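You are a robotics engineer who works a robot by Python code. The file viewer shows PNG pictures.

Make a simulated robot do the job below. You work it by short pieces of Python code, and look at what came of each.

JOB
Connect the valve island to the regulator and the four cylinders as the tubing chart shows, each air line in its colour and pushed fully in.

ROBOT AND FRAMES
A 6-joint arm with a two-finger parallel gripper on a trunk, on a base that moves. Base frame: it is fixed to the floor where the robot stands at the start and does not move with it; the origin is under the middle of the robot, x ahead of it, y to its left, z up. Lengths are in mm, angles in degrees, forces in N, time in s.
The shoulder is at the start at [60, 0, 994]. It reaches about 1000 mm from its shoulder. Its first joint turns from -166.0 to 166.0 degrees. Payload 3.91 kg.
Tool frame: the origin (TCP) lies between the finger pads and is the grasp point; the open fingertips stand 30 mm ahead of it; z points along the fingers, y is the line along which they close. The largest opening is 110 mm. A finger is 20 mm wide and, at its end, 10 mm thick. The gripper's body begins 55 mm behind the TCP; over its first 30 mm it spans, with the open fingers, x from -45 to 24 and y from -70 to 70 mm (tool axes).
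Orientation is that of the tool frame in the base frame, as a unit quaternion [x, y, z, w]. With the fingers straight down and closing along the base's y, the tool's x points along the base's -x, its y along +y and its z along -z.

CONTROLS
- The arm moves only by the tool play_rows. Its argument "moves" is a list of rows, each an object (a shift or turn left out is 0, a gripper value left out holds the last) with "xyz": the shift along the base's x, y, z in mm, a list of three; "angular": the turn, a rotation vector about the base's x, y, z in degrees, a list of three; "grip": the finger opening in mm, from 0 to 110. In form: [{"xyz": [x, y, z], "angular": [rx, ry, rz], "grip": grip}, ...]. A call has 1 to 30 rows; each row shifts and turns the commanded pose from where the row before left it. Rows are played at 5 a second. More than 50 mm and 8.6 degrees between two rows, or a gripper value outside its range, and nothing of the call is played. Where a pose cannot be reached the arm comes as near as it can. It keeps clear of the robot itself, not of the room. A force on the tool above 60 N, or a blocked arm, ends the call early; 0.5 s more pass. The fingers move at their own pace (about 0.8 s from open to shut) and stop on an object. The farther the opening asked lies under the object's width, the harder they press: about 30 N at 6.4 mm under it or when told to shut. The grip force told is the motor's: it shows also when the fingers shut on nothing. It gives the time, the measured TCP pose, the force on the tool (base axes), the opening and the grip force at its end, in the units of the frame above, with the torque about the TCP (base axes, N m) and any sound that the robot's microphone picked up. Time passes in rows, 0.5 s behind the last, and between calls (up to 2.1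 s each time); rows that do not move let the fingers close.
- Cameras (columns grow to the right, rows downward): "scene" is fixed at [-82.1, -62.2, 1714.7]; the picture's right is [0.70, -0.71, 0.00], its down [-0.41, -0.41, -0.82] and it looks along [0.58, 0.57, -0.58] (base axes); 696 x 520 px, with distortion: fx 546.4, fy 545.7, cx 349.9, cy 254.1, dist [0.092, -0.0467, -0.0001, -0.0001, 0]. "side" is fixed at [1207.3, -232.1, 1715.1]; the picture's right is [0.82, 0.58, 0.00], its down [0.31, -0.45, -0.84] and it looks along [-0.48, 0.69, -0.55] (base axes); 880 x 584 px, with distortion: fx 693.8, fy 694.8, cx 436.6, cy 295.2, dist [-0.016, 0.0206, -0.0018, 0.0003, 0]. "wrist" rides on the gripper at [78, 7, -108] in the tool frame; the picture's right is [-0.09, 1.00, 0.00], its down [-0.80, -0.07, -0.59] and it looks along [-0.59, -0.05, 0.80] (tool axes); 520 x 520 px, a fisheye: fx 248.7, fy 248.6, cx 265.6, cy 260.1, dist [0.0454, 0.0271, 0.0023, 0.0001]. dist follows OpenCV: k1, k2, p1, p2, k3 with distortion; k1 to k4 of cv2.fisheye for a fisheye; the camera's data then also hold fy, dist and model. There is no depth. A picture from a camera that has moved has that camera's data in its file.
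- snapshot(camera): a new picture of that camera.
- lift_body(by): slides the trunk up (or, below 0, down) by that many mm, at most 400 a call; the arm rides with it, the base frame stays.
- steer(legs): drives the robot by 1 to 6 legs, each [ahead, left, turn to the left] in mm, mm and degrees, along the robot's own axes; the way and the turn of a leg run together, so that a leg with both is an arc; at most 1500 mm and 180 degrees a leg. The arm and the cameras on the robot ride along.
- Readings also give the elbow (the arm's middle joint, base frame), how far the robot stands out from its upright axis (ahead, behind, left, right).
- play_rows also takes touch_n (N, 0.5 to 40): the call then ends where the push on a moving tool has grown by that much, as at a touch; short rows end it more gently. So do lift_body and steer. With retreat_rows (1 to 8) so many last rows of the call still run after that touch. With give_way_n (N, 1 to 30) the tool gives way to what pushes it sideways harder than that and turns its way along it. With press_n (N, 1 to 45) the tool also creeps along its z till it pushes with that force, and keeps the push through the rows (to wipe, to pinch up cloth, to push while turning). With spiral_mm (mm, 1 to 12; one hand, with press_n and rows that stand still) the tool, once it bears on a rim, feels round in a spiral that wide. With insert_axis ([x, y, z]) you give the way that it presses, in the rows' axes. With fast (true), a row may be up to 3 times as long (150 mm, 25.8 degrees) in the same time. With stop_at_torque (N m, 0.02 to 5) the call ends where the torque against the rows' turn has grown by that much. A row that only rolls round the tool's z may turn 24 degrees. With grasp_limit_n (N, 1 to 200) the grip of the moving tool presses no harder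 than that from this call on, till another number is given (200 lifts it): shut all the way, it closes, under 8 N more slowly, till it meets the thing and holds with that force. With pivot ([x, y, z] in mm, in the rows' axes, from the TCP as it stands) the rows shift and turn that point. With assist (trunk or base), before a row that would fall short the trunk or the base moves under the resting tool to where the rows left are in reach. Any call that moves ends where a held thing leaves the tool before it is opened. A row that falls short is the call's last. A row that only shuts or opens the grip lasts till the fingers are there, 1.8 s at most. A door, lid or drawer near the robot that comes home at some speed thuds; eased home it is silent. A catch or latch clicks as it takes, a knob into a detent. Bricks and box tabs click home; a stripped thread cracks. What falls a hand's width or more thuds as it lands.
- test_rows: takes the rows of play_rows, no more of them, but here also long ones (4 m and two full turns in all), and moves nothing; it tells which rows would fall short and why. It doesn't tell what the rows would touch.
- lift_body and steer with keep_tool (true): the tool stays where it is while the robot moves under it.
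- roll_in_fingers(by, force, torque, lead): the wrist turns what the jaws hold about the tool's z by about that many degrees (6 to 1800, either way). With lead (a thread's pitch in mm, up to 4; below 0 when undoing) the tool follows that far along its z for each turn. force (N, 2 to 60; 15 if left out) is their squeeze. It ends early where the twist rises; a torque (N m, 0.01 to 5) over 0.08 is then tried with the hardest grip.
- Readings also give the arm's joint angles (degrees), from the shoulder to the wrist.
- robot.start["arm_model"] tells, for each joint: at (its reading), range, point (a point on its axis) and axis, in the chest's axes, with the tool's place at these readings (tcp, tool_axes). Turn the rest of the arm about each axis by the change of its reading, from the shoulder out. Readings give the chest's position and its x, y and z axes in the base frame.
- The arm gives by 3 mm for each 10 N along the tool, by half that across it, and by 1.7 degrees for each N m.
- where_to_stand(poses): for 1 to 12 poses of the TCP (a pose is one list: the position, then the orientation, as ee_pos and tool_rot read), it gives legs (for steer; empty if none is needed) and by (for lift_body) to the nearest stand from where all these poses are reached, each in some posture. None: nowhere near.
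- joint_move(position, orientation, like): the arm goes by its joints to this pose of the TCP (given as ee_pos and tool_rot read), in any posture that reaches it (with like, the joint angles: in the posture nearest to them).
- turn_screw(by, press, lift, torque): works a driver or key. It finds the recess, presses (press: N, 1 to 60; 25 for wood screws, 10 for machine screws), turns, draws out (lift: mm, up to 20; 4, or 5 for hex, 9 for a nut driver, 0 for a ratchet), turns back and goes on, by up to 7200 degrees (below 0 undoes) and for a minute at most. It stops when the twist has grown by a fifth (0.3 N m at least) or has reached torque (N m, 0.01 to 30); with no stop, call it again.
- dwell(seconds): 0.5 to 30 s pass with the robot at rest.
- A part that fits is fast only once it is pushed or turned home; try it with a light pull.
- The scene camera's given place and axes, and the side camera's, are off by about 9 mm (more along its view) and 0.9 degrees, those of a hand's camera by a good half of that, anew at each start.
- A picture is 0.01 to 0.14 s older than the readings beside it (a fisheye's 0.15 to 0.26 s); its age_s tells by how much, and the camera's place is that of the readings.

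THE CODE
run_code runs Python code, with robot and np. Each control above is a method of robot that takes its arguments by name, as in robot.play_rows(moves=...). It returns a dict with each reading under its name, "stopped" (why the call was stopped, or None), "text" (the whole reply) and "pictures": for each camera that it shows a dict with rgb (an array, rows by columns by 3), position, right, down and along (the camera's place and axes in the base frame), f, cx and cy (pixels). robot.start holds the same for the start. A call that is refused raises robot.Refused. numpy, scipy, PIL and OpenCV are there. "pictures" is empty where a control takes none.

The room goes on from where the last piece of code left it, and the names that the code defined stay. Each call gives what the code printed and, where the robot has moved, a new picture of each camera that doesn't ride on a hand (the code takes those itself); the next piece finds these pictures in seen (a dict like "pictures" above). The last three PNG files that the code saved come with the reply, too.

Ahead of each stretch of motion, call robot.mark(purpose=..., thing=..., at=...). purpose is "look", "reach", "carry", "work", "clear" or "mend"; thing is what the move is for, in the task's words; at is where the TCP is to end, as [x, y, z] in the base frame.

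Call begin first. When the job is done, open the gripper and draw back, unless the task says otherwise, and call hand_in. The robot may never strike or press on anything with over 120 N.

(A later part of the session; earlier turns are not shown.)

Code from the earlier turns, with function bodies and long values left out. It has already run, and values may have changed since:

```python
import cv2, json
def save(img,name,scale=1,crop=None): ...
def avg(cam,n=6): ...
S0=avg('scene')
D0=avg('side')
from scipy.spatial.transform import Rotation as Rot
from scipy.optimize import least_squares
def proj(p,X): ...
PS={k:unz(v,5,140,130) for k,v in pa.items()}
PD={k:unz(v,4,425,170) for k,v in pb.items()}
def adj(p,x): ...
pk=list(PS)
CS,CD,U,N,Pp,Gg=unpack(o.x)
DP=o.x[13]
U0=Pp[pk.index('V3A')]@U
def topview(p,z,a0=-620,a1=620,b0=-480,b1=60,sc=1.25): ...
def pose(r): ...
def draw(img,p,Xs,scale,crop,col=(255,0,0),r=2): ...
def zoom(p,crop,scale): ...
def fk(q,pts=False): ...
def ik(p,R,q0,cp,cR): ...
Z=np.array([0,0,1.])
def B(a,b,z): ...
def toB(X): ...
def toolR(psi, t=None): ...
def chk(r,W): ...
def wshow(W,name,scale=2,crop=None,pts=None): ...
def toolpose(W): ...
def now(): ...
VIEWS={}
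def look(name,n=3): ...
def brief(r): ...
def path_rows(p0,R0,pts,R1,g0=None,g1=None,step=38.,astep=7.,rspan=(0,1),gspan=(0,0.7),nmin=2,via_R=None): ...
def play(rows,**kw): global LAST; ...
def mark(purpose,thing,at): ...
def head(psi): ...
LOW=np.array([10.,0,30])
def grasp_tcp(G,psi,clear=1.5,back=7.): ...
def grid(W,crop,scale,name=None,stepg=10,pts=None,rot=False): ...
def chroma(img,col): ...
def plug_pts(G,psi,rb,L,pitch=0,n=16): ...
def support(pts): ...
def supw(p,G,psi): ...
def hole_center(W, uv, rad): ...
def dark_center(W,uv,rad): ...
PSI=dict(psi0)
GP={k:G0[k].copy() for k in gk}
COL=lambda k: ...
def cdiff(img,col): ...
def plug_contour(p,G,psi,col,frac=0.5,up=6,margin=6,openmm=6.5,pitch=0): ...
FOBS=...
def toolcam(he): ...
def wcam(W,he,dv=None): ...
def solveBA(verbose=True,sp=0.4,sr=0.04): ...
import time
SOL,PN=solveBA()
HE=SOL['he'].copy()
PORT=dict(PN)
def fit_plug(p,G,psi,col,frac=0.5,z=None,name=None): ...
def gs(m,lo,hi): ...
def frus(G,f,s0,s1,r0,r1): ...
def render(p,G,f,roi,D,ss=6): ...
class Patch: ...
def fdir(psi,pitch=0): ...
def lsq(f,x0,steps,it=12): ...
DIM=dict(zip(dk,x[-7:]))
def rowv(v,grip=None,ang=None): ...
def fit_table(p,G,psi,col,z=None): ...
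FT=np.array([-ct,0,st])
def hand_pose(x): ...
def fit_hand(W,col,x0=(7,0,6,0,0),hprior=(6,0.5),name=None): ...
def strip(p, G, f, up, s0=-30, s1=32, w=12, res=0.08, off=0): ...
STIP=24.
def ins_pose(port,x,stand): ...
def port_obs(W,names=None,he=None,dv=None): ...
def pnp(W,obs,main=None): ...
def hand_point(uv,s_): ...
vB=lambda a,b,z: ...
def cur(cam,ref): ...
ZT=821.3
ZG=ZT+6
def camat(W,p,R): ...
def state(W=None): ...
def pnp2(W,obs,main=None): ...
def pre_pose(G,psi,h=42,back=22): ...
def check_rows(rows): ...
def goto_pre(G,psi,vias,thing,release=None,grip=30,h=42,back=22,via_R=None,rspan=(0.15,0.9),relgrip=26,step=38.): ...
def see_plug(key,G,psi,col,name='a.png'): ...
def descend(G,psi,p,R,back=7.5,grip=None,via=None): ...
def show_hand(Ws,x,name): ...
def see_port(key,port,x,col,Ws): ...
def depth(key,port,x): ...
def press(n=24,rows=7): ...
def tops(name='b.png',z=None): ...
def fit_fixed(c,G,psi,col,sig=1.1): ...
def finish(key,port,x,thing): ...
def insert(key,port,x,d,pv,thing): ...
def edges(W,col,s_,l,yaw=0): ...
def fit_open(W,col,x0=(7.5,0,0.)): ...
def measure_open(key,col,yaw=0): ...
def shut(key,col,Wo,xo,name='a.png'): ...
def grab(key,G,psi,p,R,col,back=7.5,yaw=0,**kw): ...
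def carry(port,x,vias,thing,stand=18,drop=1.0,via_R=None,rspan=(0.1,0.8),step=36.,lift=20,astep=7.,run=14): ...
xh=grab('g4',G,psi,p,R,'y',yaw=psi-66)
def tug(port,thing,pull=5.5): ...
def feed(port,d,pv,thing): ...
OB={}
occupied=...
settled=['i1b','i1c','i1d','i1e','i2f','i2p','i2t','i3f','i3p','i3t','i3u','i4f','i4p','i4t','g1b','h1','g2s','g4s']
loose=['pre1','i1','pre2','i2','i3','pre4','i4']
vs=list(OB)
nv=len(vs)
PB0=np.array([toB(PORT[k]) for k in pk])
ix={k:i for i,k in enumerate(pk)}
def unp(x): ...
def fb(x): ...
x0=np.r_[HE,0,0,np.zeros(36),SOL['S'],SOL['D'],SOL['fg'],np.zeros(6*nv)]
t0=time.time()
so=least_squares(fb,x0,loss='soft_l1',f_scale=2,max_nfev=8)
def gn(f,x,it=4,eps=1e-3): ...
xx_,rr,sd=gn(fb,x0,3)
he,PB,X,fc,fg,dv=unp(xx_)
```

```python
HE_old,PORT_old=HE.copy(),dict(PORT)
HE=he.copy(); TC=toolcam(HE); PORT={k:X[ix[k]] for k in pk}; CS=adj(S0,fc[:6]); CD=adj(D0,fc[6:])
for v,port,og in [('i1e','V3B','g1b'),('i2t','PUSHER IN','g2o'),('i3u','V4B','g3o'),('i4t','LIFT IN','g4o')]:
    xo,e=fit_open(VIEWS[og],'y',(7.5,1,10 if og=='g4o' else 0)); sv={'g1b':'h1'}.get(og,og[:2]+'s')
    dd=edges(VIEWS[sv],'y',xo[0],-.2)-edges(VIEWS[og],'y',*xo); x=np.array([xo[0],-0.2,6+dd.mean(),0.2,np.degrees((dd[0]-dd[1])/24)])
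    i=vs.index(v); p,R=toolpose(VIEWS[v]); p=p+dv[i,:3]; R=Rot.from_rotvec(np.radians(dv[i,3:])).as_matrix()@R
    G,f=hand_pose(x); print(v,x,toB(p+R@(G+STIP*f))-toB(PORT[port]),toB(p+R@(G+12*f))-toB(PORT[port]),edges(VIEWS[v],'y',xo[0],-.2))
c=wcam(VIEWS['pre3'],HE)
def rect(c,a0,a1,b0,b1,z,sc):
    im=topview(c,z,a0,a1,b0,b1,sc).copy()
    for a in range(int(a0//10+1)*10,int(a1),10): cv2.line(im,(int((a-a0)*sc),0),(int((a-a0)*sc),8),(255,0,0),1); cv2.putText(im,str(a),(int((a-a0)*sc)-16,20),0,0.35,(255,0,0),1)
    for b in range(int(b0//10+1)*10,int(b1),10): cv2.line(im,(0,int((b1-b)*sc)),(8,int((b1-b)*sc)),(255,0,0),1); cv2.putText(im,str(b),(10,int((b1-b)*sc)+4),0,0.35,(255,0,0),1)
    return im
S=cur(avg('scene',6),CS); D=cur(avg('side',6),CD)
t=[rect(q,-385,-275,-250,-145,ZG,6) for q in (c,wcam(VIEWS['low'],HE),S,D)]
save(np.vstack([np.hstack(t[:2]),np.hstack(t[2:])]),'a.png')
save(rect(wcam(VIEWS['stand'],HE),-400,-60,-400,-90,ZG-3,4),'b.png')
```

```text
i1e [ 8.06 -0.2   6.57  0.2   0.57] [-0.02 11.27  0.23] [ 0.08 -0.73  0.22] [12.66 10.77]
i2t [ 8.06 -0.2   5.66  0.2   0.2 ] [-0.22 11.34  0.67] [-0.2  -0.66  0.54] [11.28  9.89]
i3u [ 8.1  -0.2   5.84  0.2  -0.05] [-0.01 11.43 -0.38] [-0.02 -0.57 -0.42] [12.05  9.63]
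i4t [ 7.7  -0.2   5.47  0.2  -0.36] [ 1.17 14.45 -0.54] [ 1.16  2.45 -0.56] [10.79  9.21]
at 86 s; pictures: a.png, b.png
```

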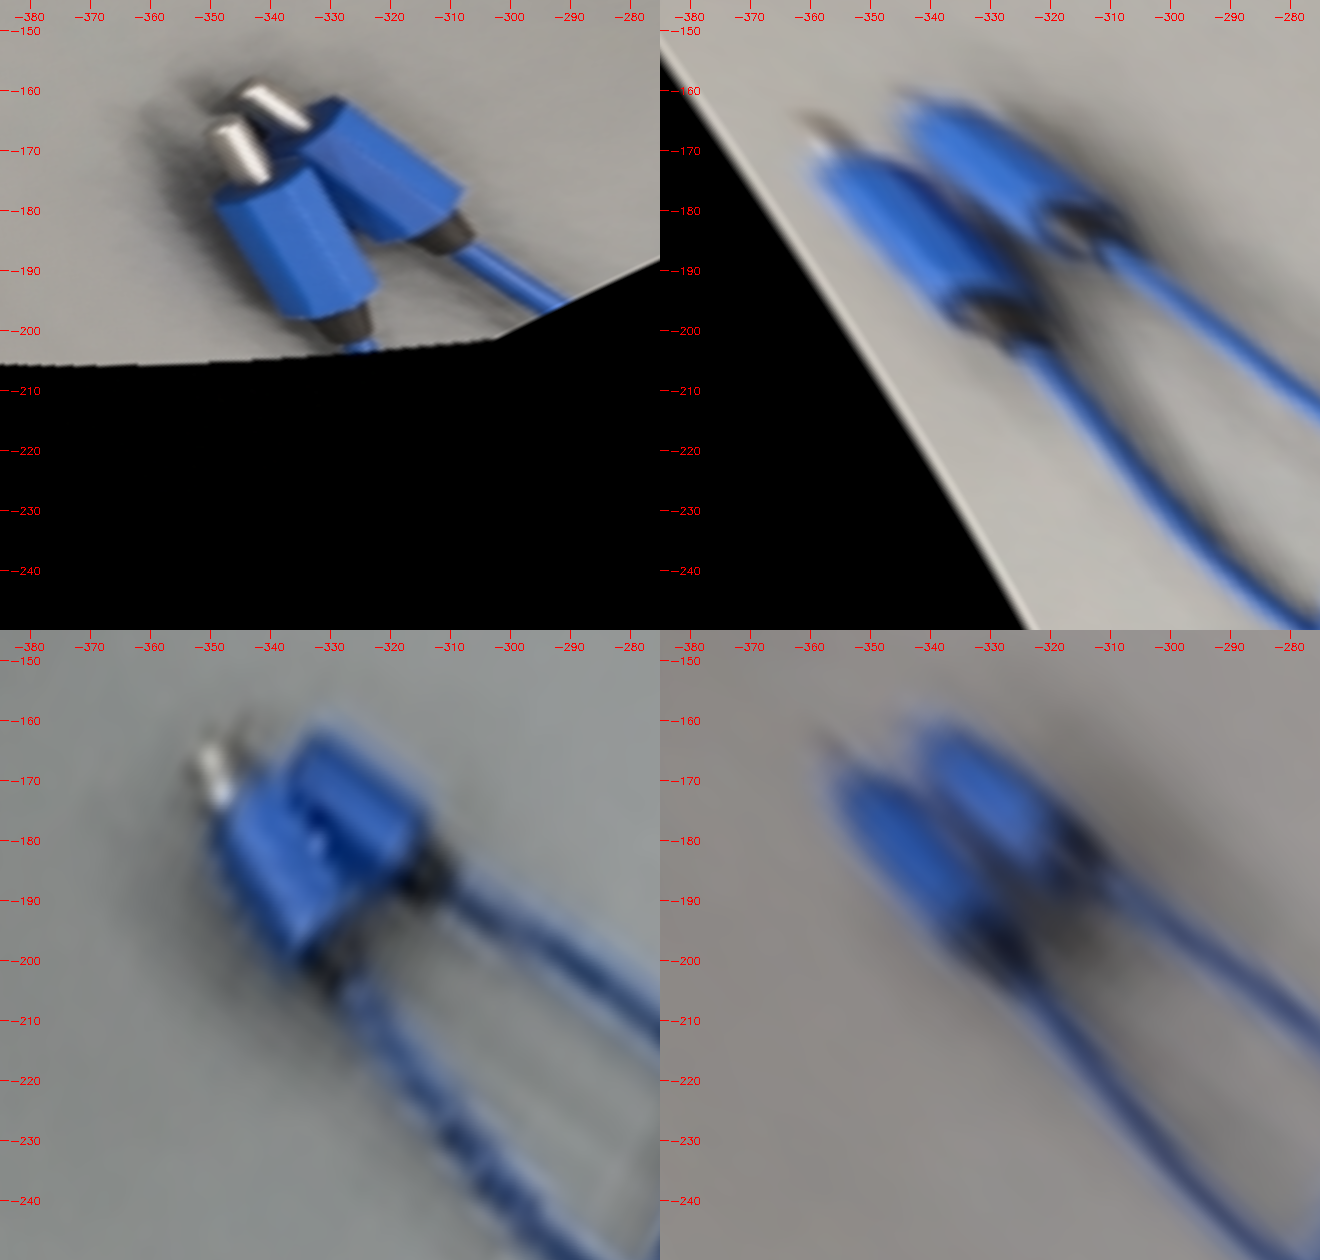

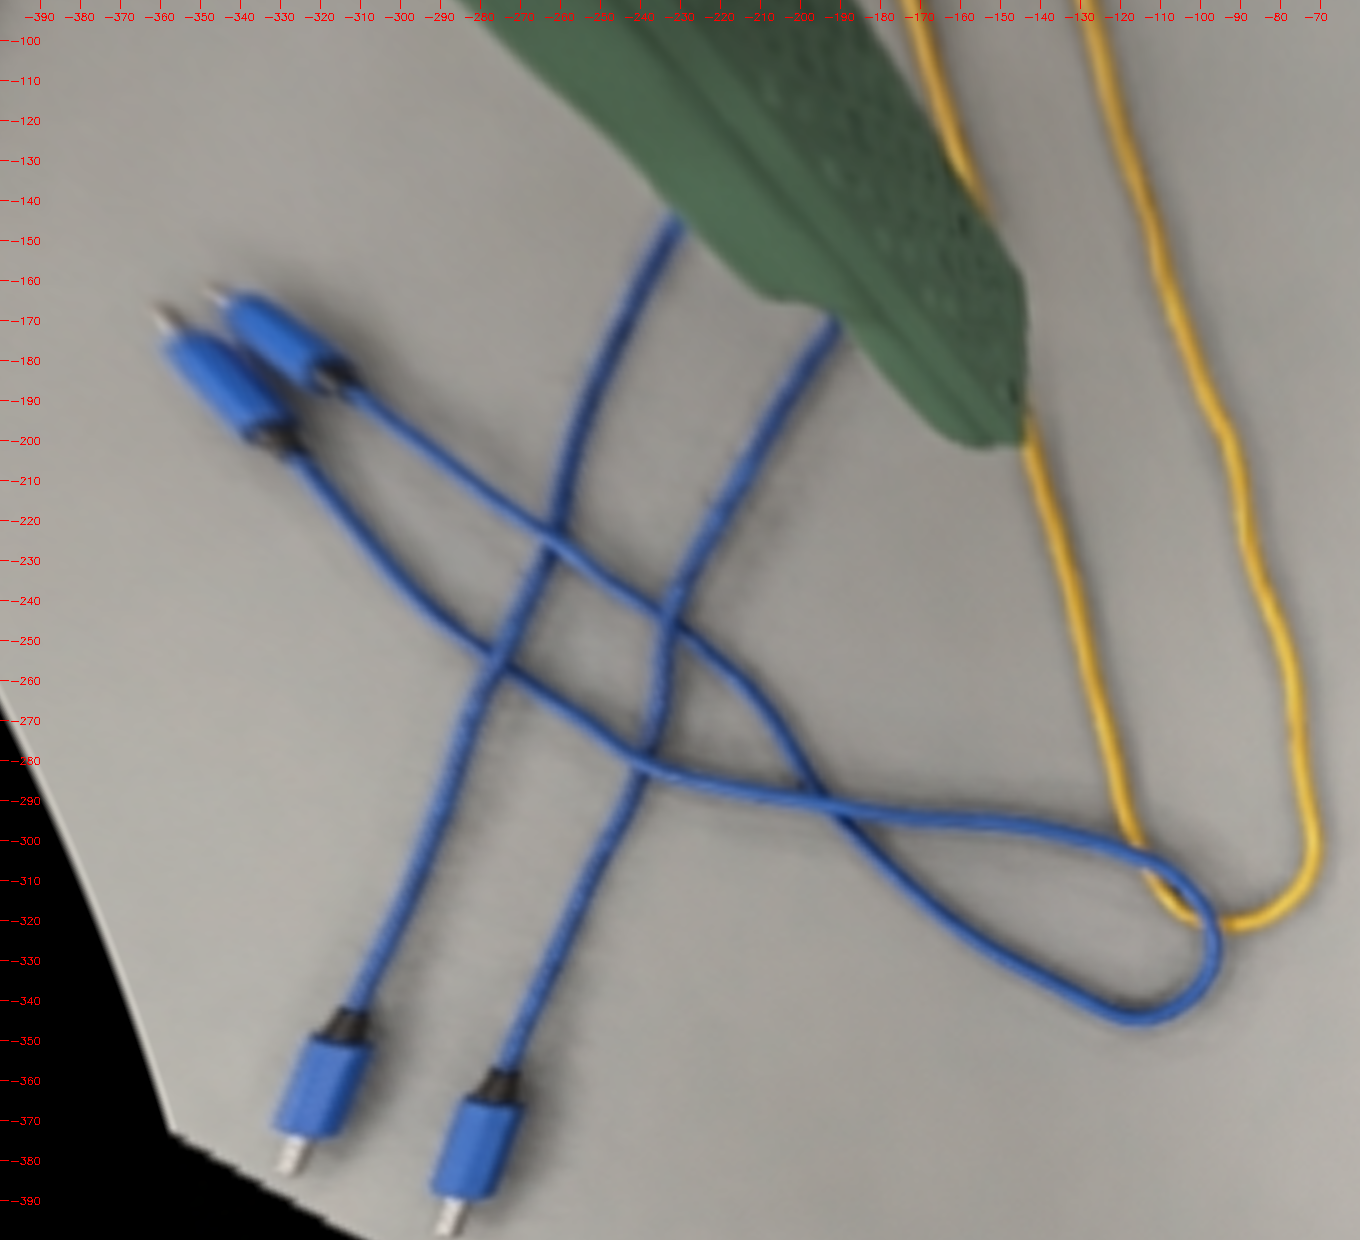

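```python
ZR=rowv([0,0,0])
def goto_pre(G,psi,vias,thing,release=None,grip=28,h=42,back=22,via_R=None,rspan=(0.15,0.9),relgrip=28,step=40.,astep=7.5):
    pre,Rg,pg=pre_pose(G,psi,h,back); p,R=state(); pts=[]; off=-(R@LOW+Rg@LOW)/2
    if release:
        p=p-2*N; mark('clear',release,p-28*R[:,2]); pts.append(p-28*R[:,2]+3*Z)
    pts+=[B(*v)+off for v in vias]+[pre]
    rows=path_rows(p,R,pts,Rg,g1=grip if (not release or abs(grip-relgrip)>=3) else None,gspan=(0.4,1),rspan=rspan,via_R=via_R,step=step,astep=astep)+[ZR]; check_rows(rows)
    if release: play([rowv([0,0,0],grip=relgrip)])
    mark('reach',thing,pg); play(rows)
def carry(port,x,vias,thing,stand=17,drop=1.0,via_R=None,rspan=(0.1,0.8),step=36.,lift=20,astep=7.5,run=14):
    pi_,Ri=ins_pose(port,x,stand); pi_=pi_-drop*Z; p,R=state(); off=-(R@LOW+Ri@LOW)/2
    pts=([p+lift*Z-5*(R@FT)] if lift else [])+[B(*v)+off for v in vias]+[pi_-run*N,pi_-3*N]
    rows=path_rows(p,R,pts,Ri,step=step,rspan=rspan,via_R=via_R,astep=astep)+[rowv(3*N),ZR,ZR]
    check_rows(rows); mark('carry',thing+' to '+port,pi_+(stand+12)*N); return play(rows)
GP['B1a']=B(-338,-186,ZG); PSI['B1a']=35; GP['B1b']=B(-324,-174,ZG); PSI['B1b']=52
goto_pre(GP['B1a'],38,[(-335,-130,935)],'blue air line for V4 A',release='yellow air line in LIFT IN',grip=18,back=30,step=30)
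W=look('pre5',6); p,R=state(W); c=camat(W,p,R)
wshow(W,'a.png',3,(0,0,520,330)); save(rect(c,-385,-215,-300,-145,ZG,7),'b.png')
```

```text
t 87.6 stopped None F(a,b,z) [-1.14  0.25 -0.4 ] T [0.02, 0.03, -0.02] grip 28.1 0.0 q [-34.  53.  52. -23.  50.  45.]
    mean force : [-0.11, 0.89, 0.3]
    joints allow a turn about the tool's z of : [120.0, -210.0]
t 90.2 stopped None F(a,b,z) [0.5  0.06 0.2 ] T [0.01, 0.0, 0.03] grip 18.1 0.0 q [-39.  33.  92.  -2.  24.   3.]
    joints allow a turn about the tool's z of : [170.0, -170.0]
at 90 s; pictures: scene, side, a.png, b.png
```

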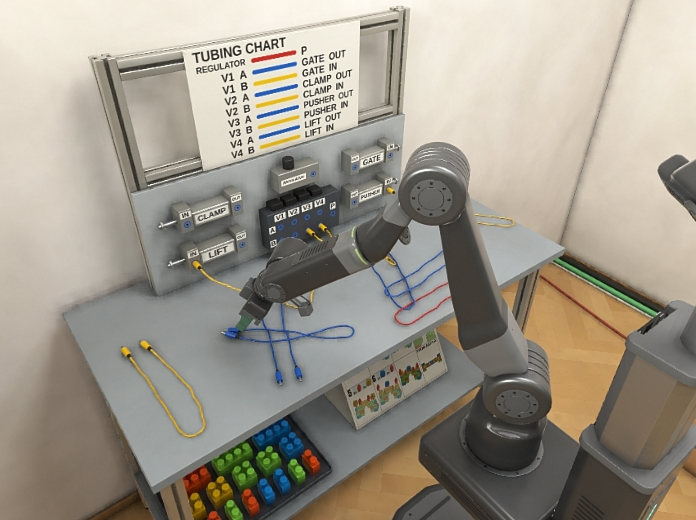

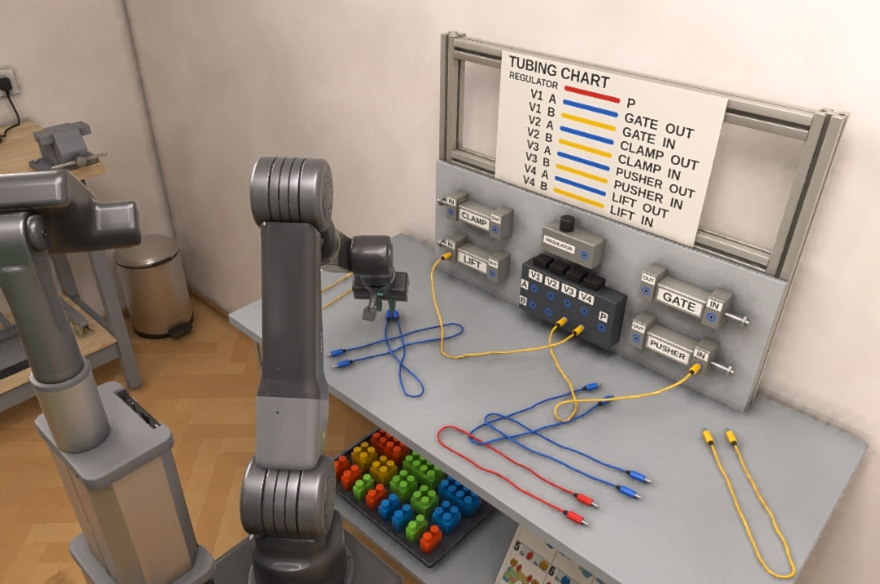

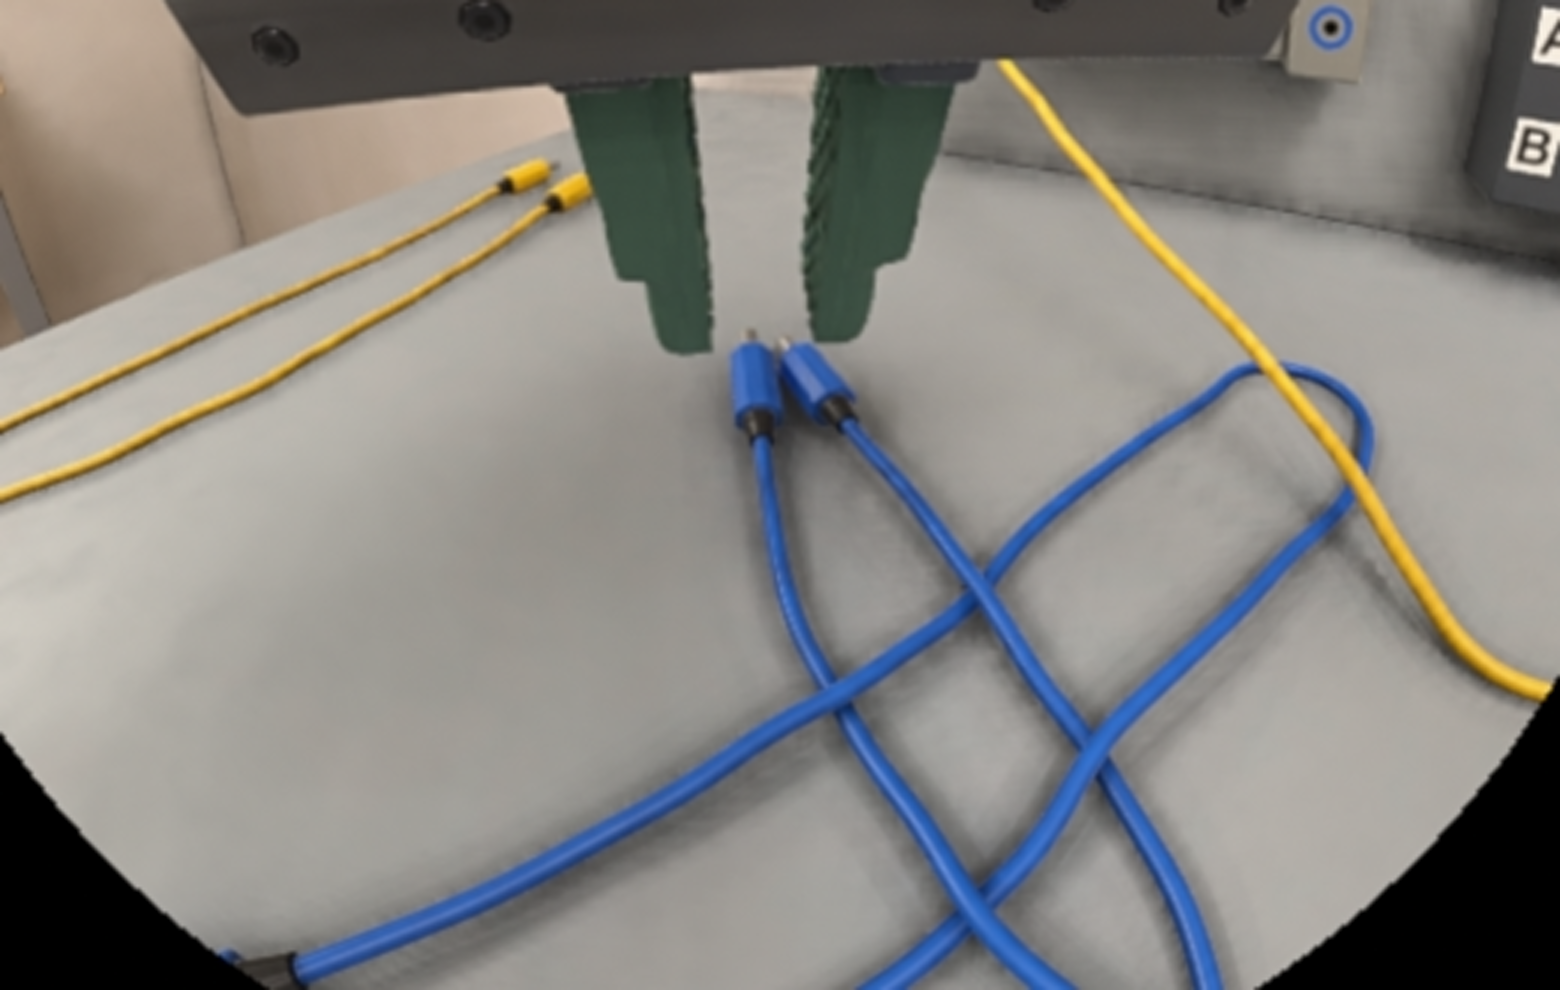

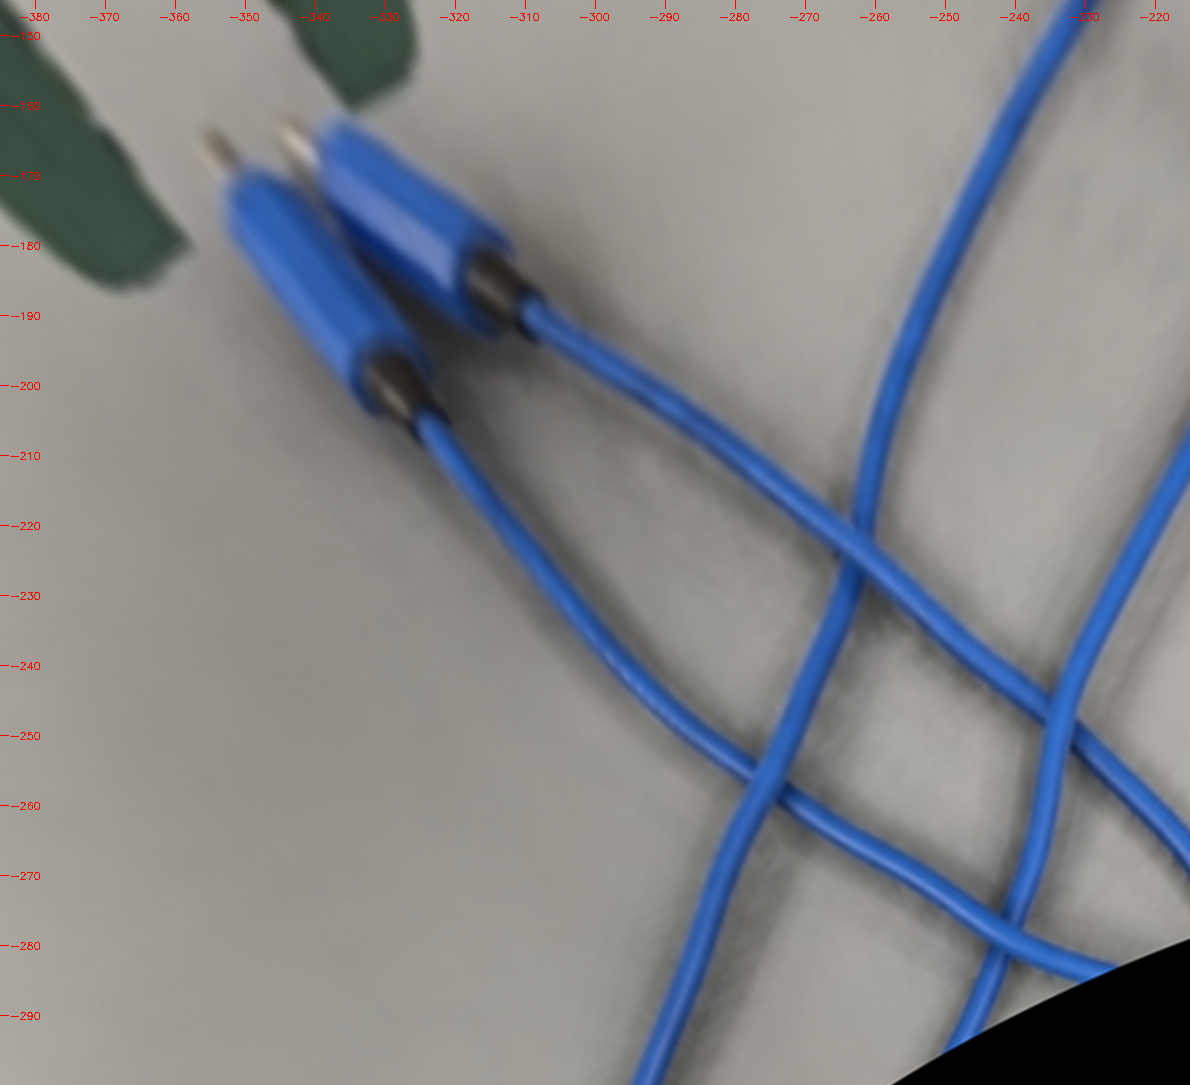

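```python
def fit_pair(c,Gs,psis,col):
    x=np.array([Gs[0][0],Gs[0][1],psis[0],Gs[1][0],Gs[1][1],psis[1]])
    for k in range(3):
        ps=[Patch(c,np.r_[x[3*i:3*i+2],ZG],head(x[3*i+2]),col,margin=4) for i in(0,1)]
        roi=(min(p.roi[0] for p in ps),min(p.roi[1] for p in ps),max(p.roi[2] for p in ps),max(p.roi[3] for p in ps))
        m=np.zeros((520,520),bool)
        for p in ps: m[p.roi[1]:p.roi[3],p.roi[0]:p.roi[2]]|=p.m
        m=m[roi[1]:roi[3],roi[0]:roi[2]]; ob=cdiff(c['rgb'][roi[1]:roi[3],roi[0]:roi[2]],col)[m]
        def f(x):
            ims=[render(c,np.r_[x[3*i:3*i+2],ZG],head(x[3*i+2]),roi,DIM) for i in(0,1)]
            A=np.c_[np.ones(m.sum()),ims[0][...,0][m],ims[1][...,0][m],(ims[0][...,1]+ims[1][...,1])[m]]
            return A@np.linalg.lstsq(A,ob,rcond=None)[0]-ob
        x,rr,sd=lsq(f,x,[.3,.3,1]*2)
    return [np.r_[x[3*i:3*i+2],ZG] for i in(0,1)],[x[2],x[5]]
Gs,ps=fit_pair(c,[B(-336,-189,ZG),B(-325,-178,ZG)],[37,52],'b'); print(toB(np.array(Gs)),ps)
crop=(215,160,305,235); im=zoom(c,crop,12).copy()
for G_,p_ in zip(Gs,ps):
    for X in (frus(G_,head(p_),-12,12,6,6),frus(G_,head(p_),12,24,2.5,2.5),frus(G_,head(p_),-12,-20,4,2.7)):
        cv2.polylines(im,[((cv2.convexHull(proj(c,X).astype(np.float32))[:,0]-crop[:2]+.5)*12-.5).round().astype(np.int32)],True,(0,255,0),1)
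save(np.ascontiguousarray(im[::-1,::-1]),'a.png')
fb_=head(ps[1]); lb_=np.cross(Z,fb_)
for s_ in (24,12,0,-12,-20,-35): q=Gs[0]+s_*head(ps[0])-Gs[1]; print(s_,round(q@fb_,1),round(q@lb_,1))
```

```text
[[-336.85 -189.07  827.3 ]
 [-324.5  -178.52  827.3 ]] [np.float64(37.89736544540603), np.float64(53.78660039926735)]
24 26.8 9.2
12 15.3 12.5
0 3.7 15.8
-12 -7.8 19.1
-20 -15.5 21.3
-35 -29.9 25.4
at 90 s; pictures: a.png
```

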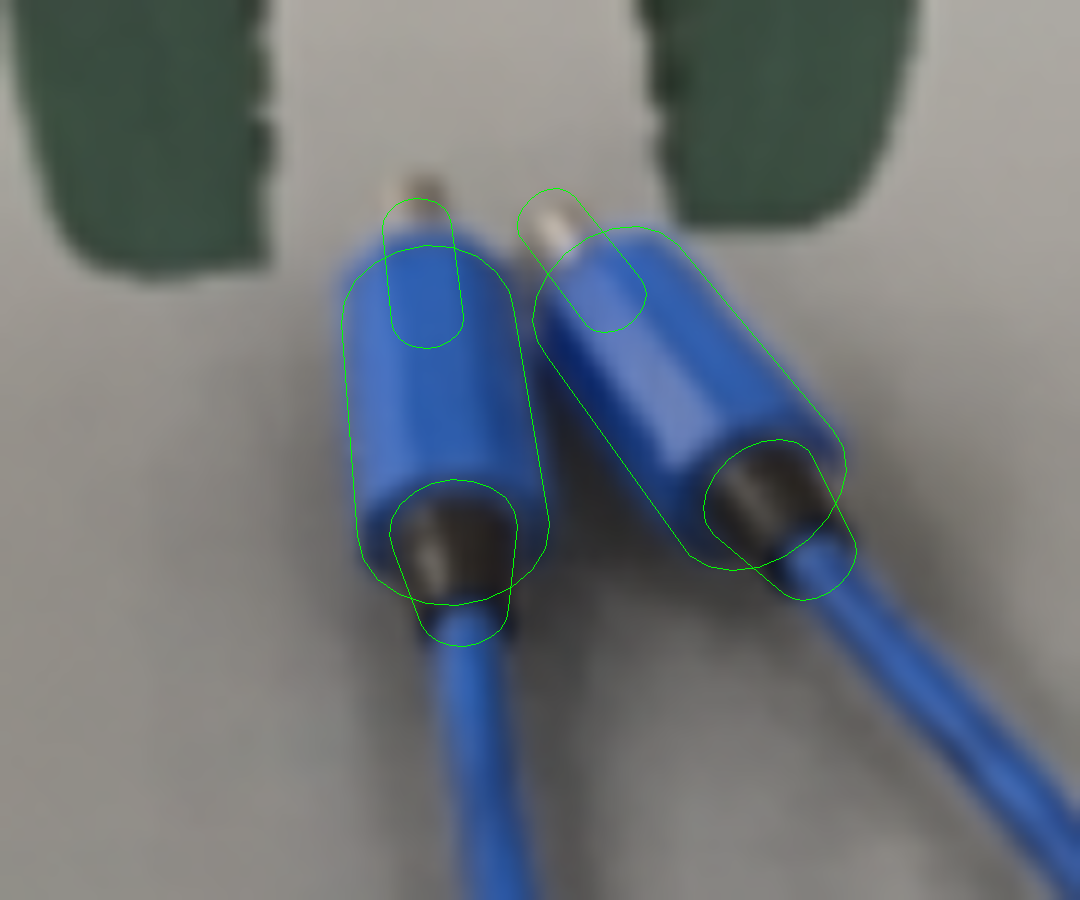

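```python
GP['B1a'],GP['B1b']=Gs; PSI['B1a'],PSI['B1b']=ps
mark('reach','blue air line for LIFT OUT',grasp_tcp(Gs[1],53,0,7.5)[0])
r=descend(Gs[1]-1.2*lb_,53,p,R,back=29)
W=look('g5a',3); p,R=state(W); print(toB(p+R@LOW))
if abs((p+R@LOW)[2]-ZT)<2.2:
    play([rowv([0,0,0.6],grip=38),ZR,ZR]); W2=look('g5b',4)
    save(np.hstack([grid(q,(195,150,335,290),5,rot=True) for q in (W,W2)]),'a.png')
else: grid(W,(195,150,335,290),7,'a.png',rot=True)
```

```text
t 94.0 stopped stopped in row 11: the force on the tool changed by as much as was asked; the commanded pose now lies on the row's line, as far along as the tool got F(a,b,z) [0.97 1.04 0.1 ] T [0.02, 0.05, -0.01] grip 18.1 0.1 q [-32.  38.  86.  24.  28. -40.]
    joints allow a turn about the tool's z of : [210.0, -130.0]
    stopped in row 11 : the force on the tool changed by as much as was asked; the commanded pose now lies on the row's line, as far along as the tool got
[-301.65 -195.42  820.47]
t 95.1 stopped None F(a,b,z) [ 0.25 -0.37  0.2 ] T [0.0, 0.01, -0.01] grip 38.2 0.1 q [-32.  38.  86.  24.  28. -40.]
    mean force : [-0.19, 0.24, 0.09]
    joints allow a turn about the tool's z of : [210.0, -130.0]
at 95 s; pictures: scene, side, a.png
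```

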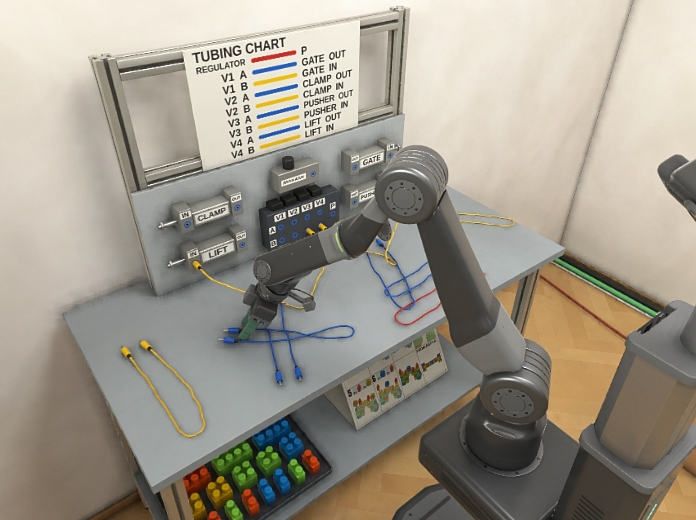

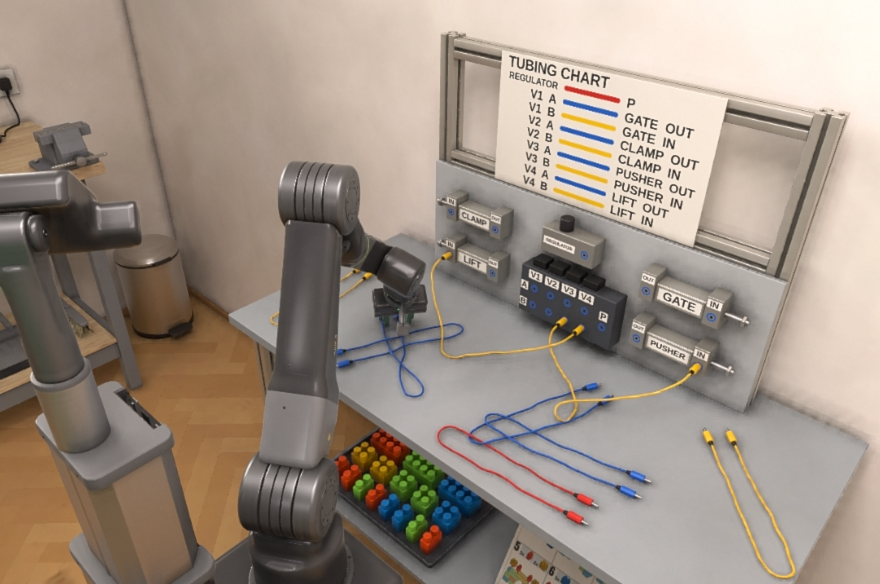

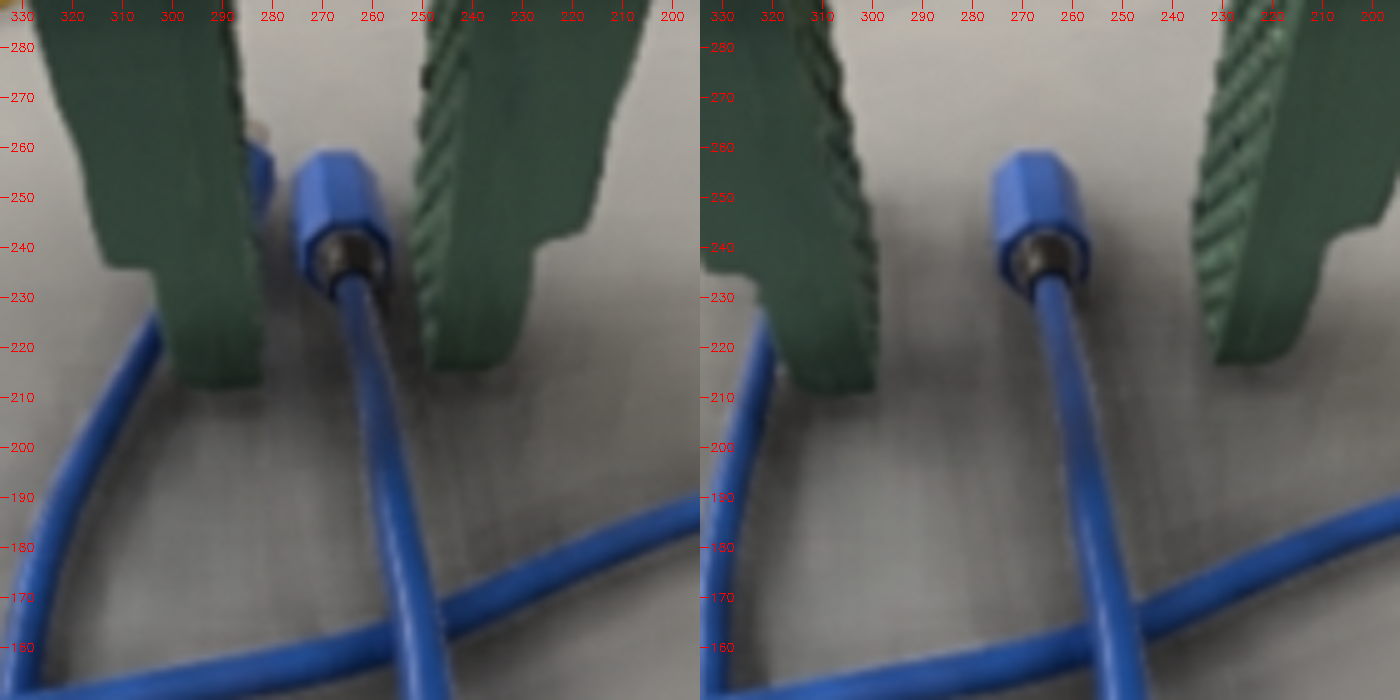

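```python
xo,e=fit_open(W2,'b',(28,0,0)); print(xo,e)
p,R=state(W2); fw=head(53); lf=np.cross(Z,fw); D_=(xo[0]-8)*fw+xo[1]*lf
rows=[rowv(D_*0.15+0.8*Z,grip=23),rowv(D_*0.25+0.4*Z),rowv(D_*0.25),rowv(D_*0.25),rowv(D_*0.1-0.6*Z)]+[rowv(-1.2*Z)]*4
r=play(rows,touch_n=3); Wo,xo=measure_open('g5','b')
if 5.6<xo[0]<10.8 and abs(xo[1])<4: xh=shut('g5','b',Wo,xo)
grid(Wo,(195,150,335,290),7,'b.png',rot=True)
```

```text
[31.71 -1.47  0.12] 0.0460525906695182
t 97.6 stopped stopped in row 9: the force on the tool changed by as much as was asked; the commanded pose now lies on the row's line, as far along as the tool got F(a,b,z) [-1.3  -0.88 -0.1 ] T [0.02, 0.0, 0.03] grip 23.6 0.1 q [-32.  41.  82.  22.  29. -37.]
    joints allow a turn about the tool's z of : [210.0, -130.0]
    stopped in row 9 : the force on the tool changed by as much as was asked; the commanded pose now lies on the row's line, as far along as the tool got
corner z 821.2 open fit s,l,yaw [7.56 0.9  0.25] 0.062
t 98.4 stopped None F(a,b,z) [-0.37 -0.25  0.5 ] T [0.0, 0.03, 0.0] grip 11.4 30.5 q [-32.  41.  82.  22.  29. -37.]
    mean force : [0.21, -0.31, 0.4]
    joints allow a turn about the tool's z of : [210.0, -130.0]
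edges [11.8  10.36] [11.68 10.36] in hand [ 7.56 -0.2   6.14  0.2   0.01]
at 98 s; pictures: scene, side, a.png, b.png
```

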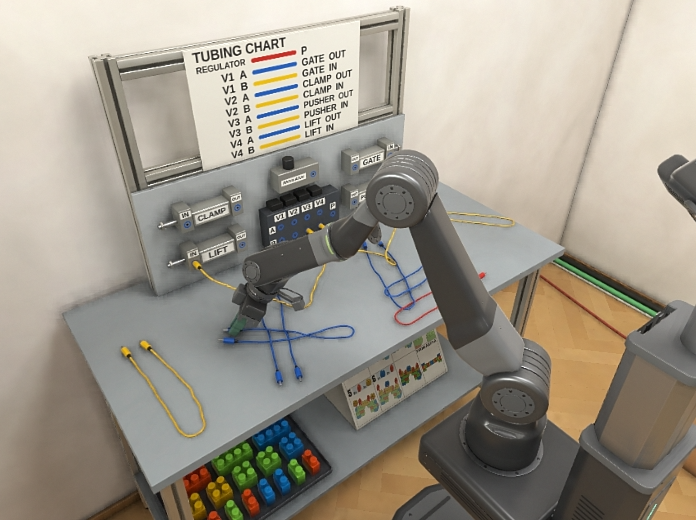

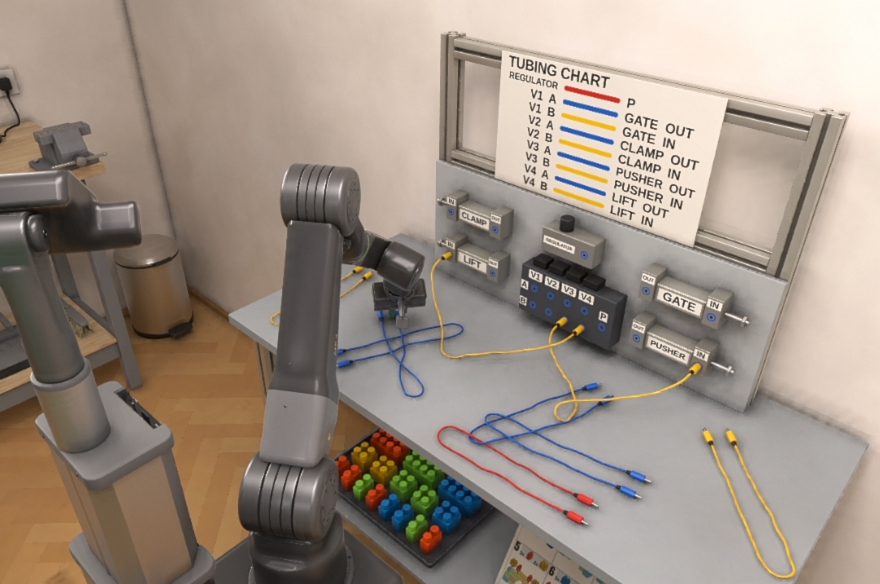

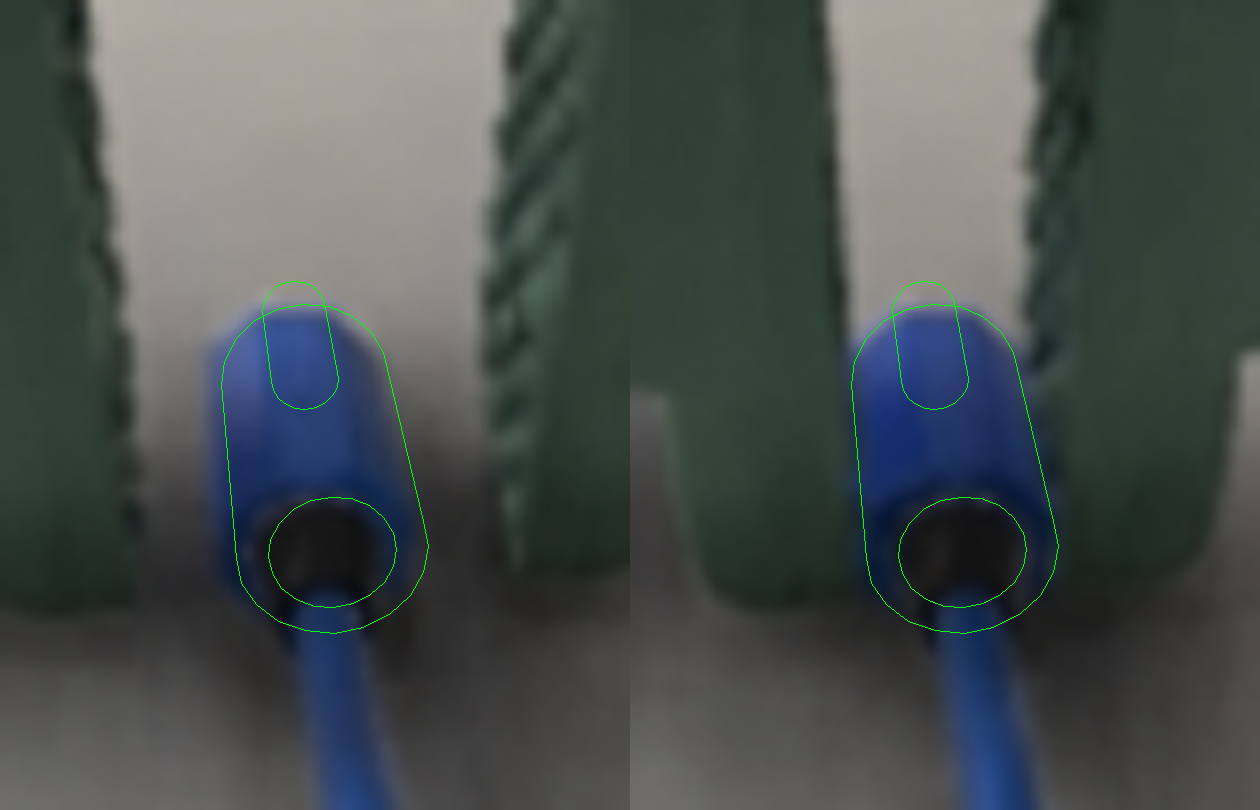

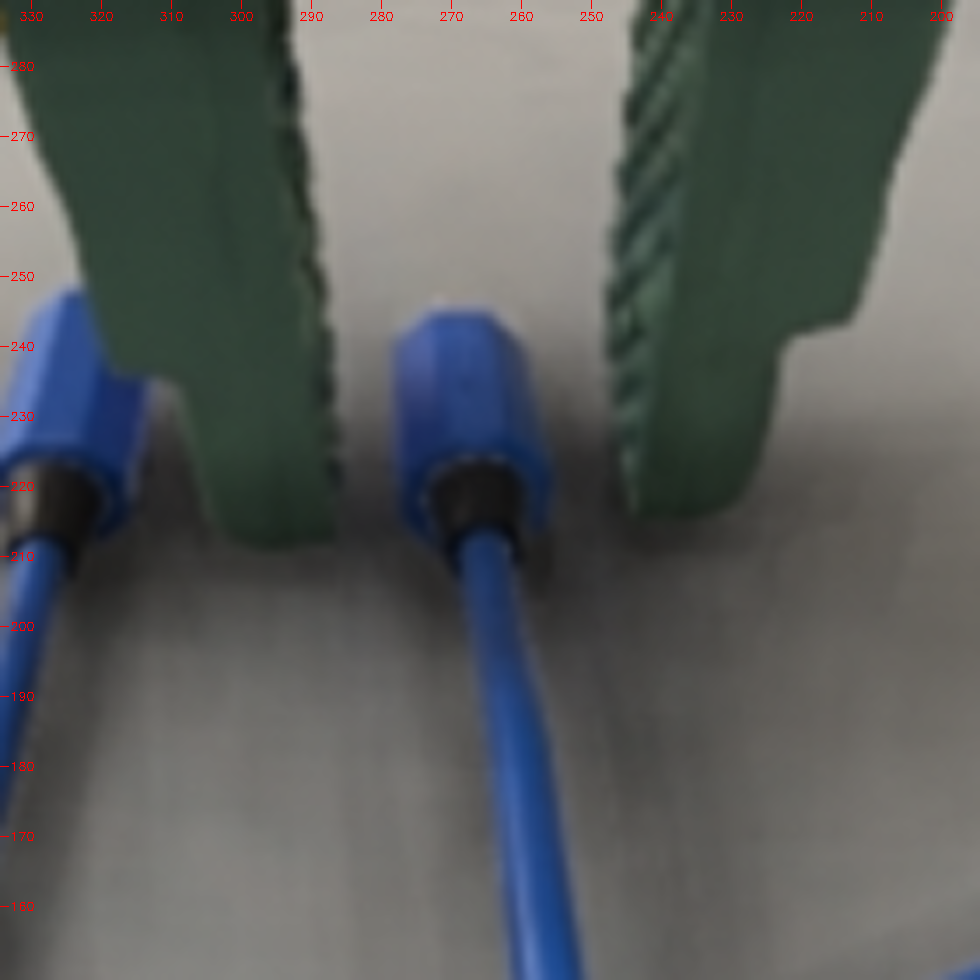

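```python
xh[2]=5.95; xh[4]=-0.4
carry('LIFT OUT',xh,[(-295,-172,885),(-228,-120,920)],'blue air line',step=28,rspan=(0.08,0.8))
d,pv,Rv=see_port('i5','LIFT OUT',xh,'b',VIEWS['g5s']); S,D=tops('c.png')
```

```text
t 101.7 stopped None F(a,b,z) [ 0.53 -0.23  0.4 ] T [0.04, 0.01, -0.02] grip 11.4 30.3 q [-25.  42.  71. -21.  39.  38.]
    mean force : [-0.08, -0.35, -0.48]
    joints allow a turn about the tool's z of : [130.0, -210.0]
pnp [-0.05  0.12  0.63  0.07  0.02 -0.04] {'LIFT OUT': [-0.0, 0.0], 'REG': [-0.2, 0.3], 'P': [0.0, -0.0], 'V1A': [0.1, -0.2], 'V2A': [-0.0, -0.1], 'V3A': [0.0, -0.1], 'V4A': [-0.0, -0.1], 'V1B': [0.1, -0.0], 'V2B': [0.2, 0.1]} 
tip to hole [-0.26 18.1  -0.96] axis yaw,pitch [-0.17  0.  ] edges then/now [11.68 10.36] [11.56 10.14]
at 102 s; pictures: scene, side, a.png, b.png, c.png
```

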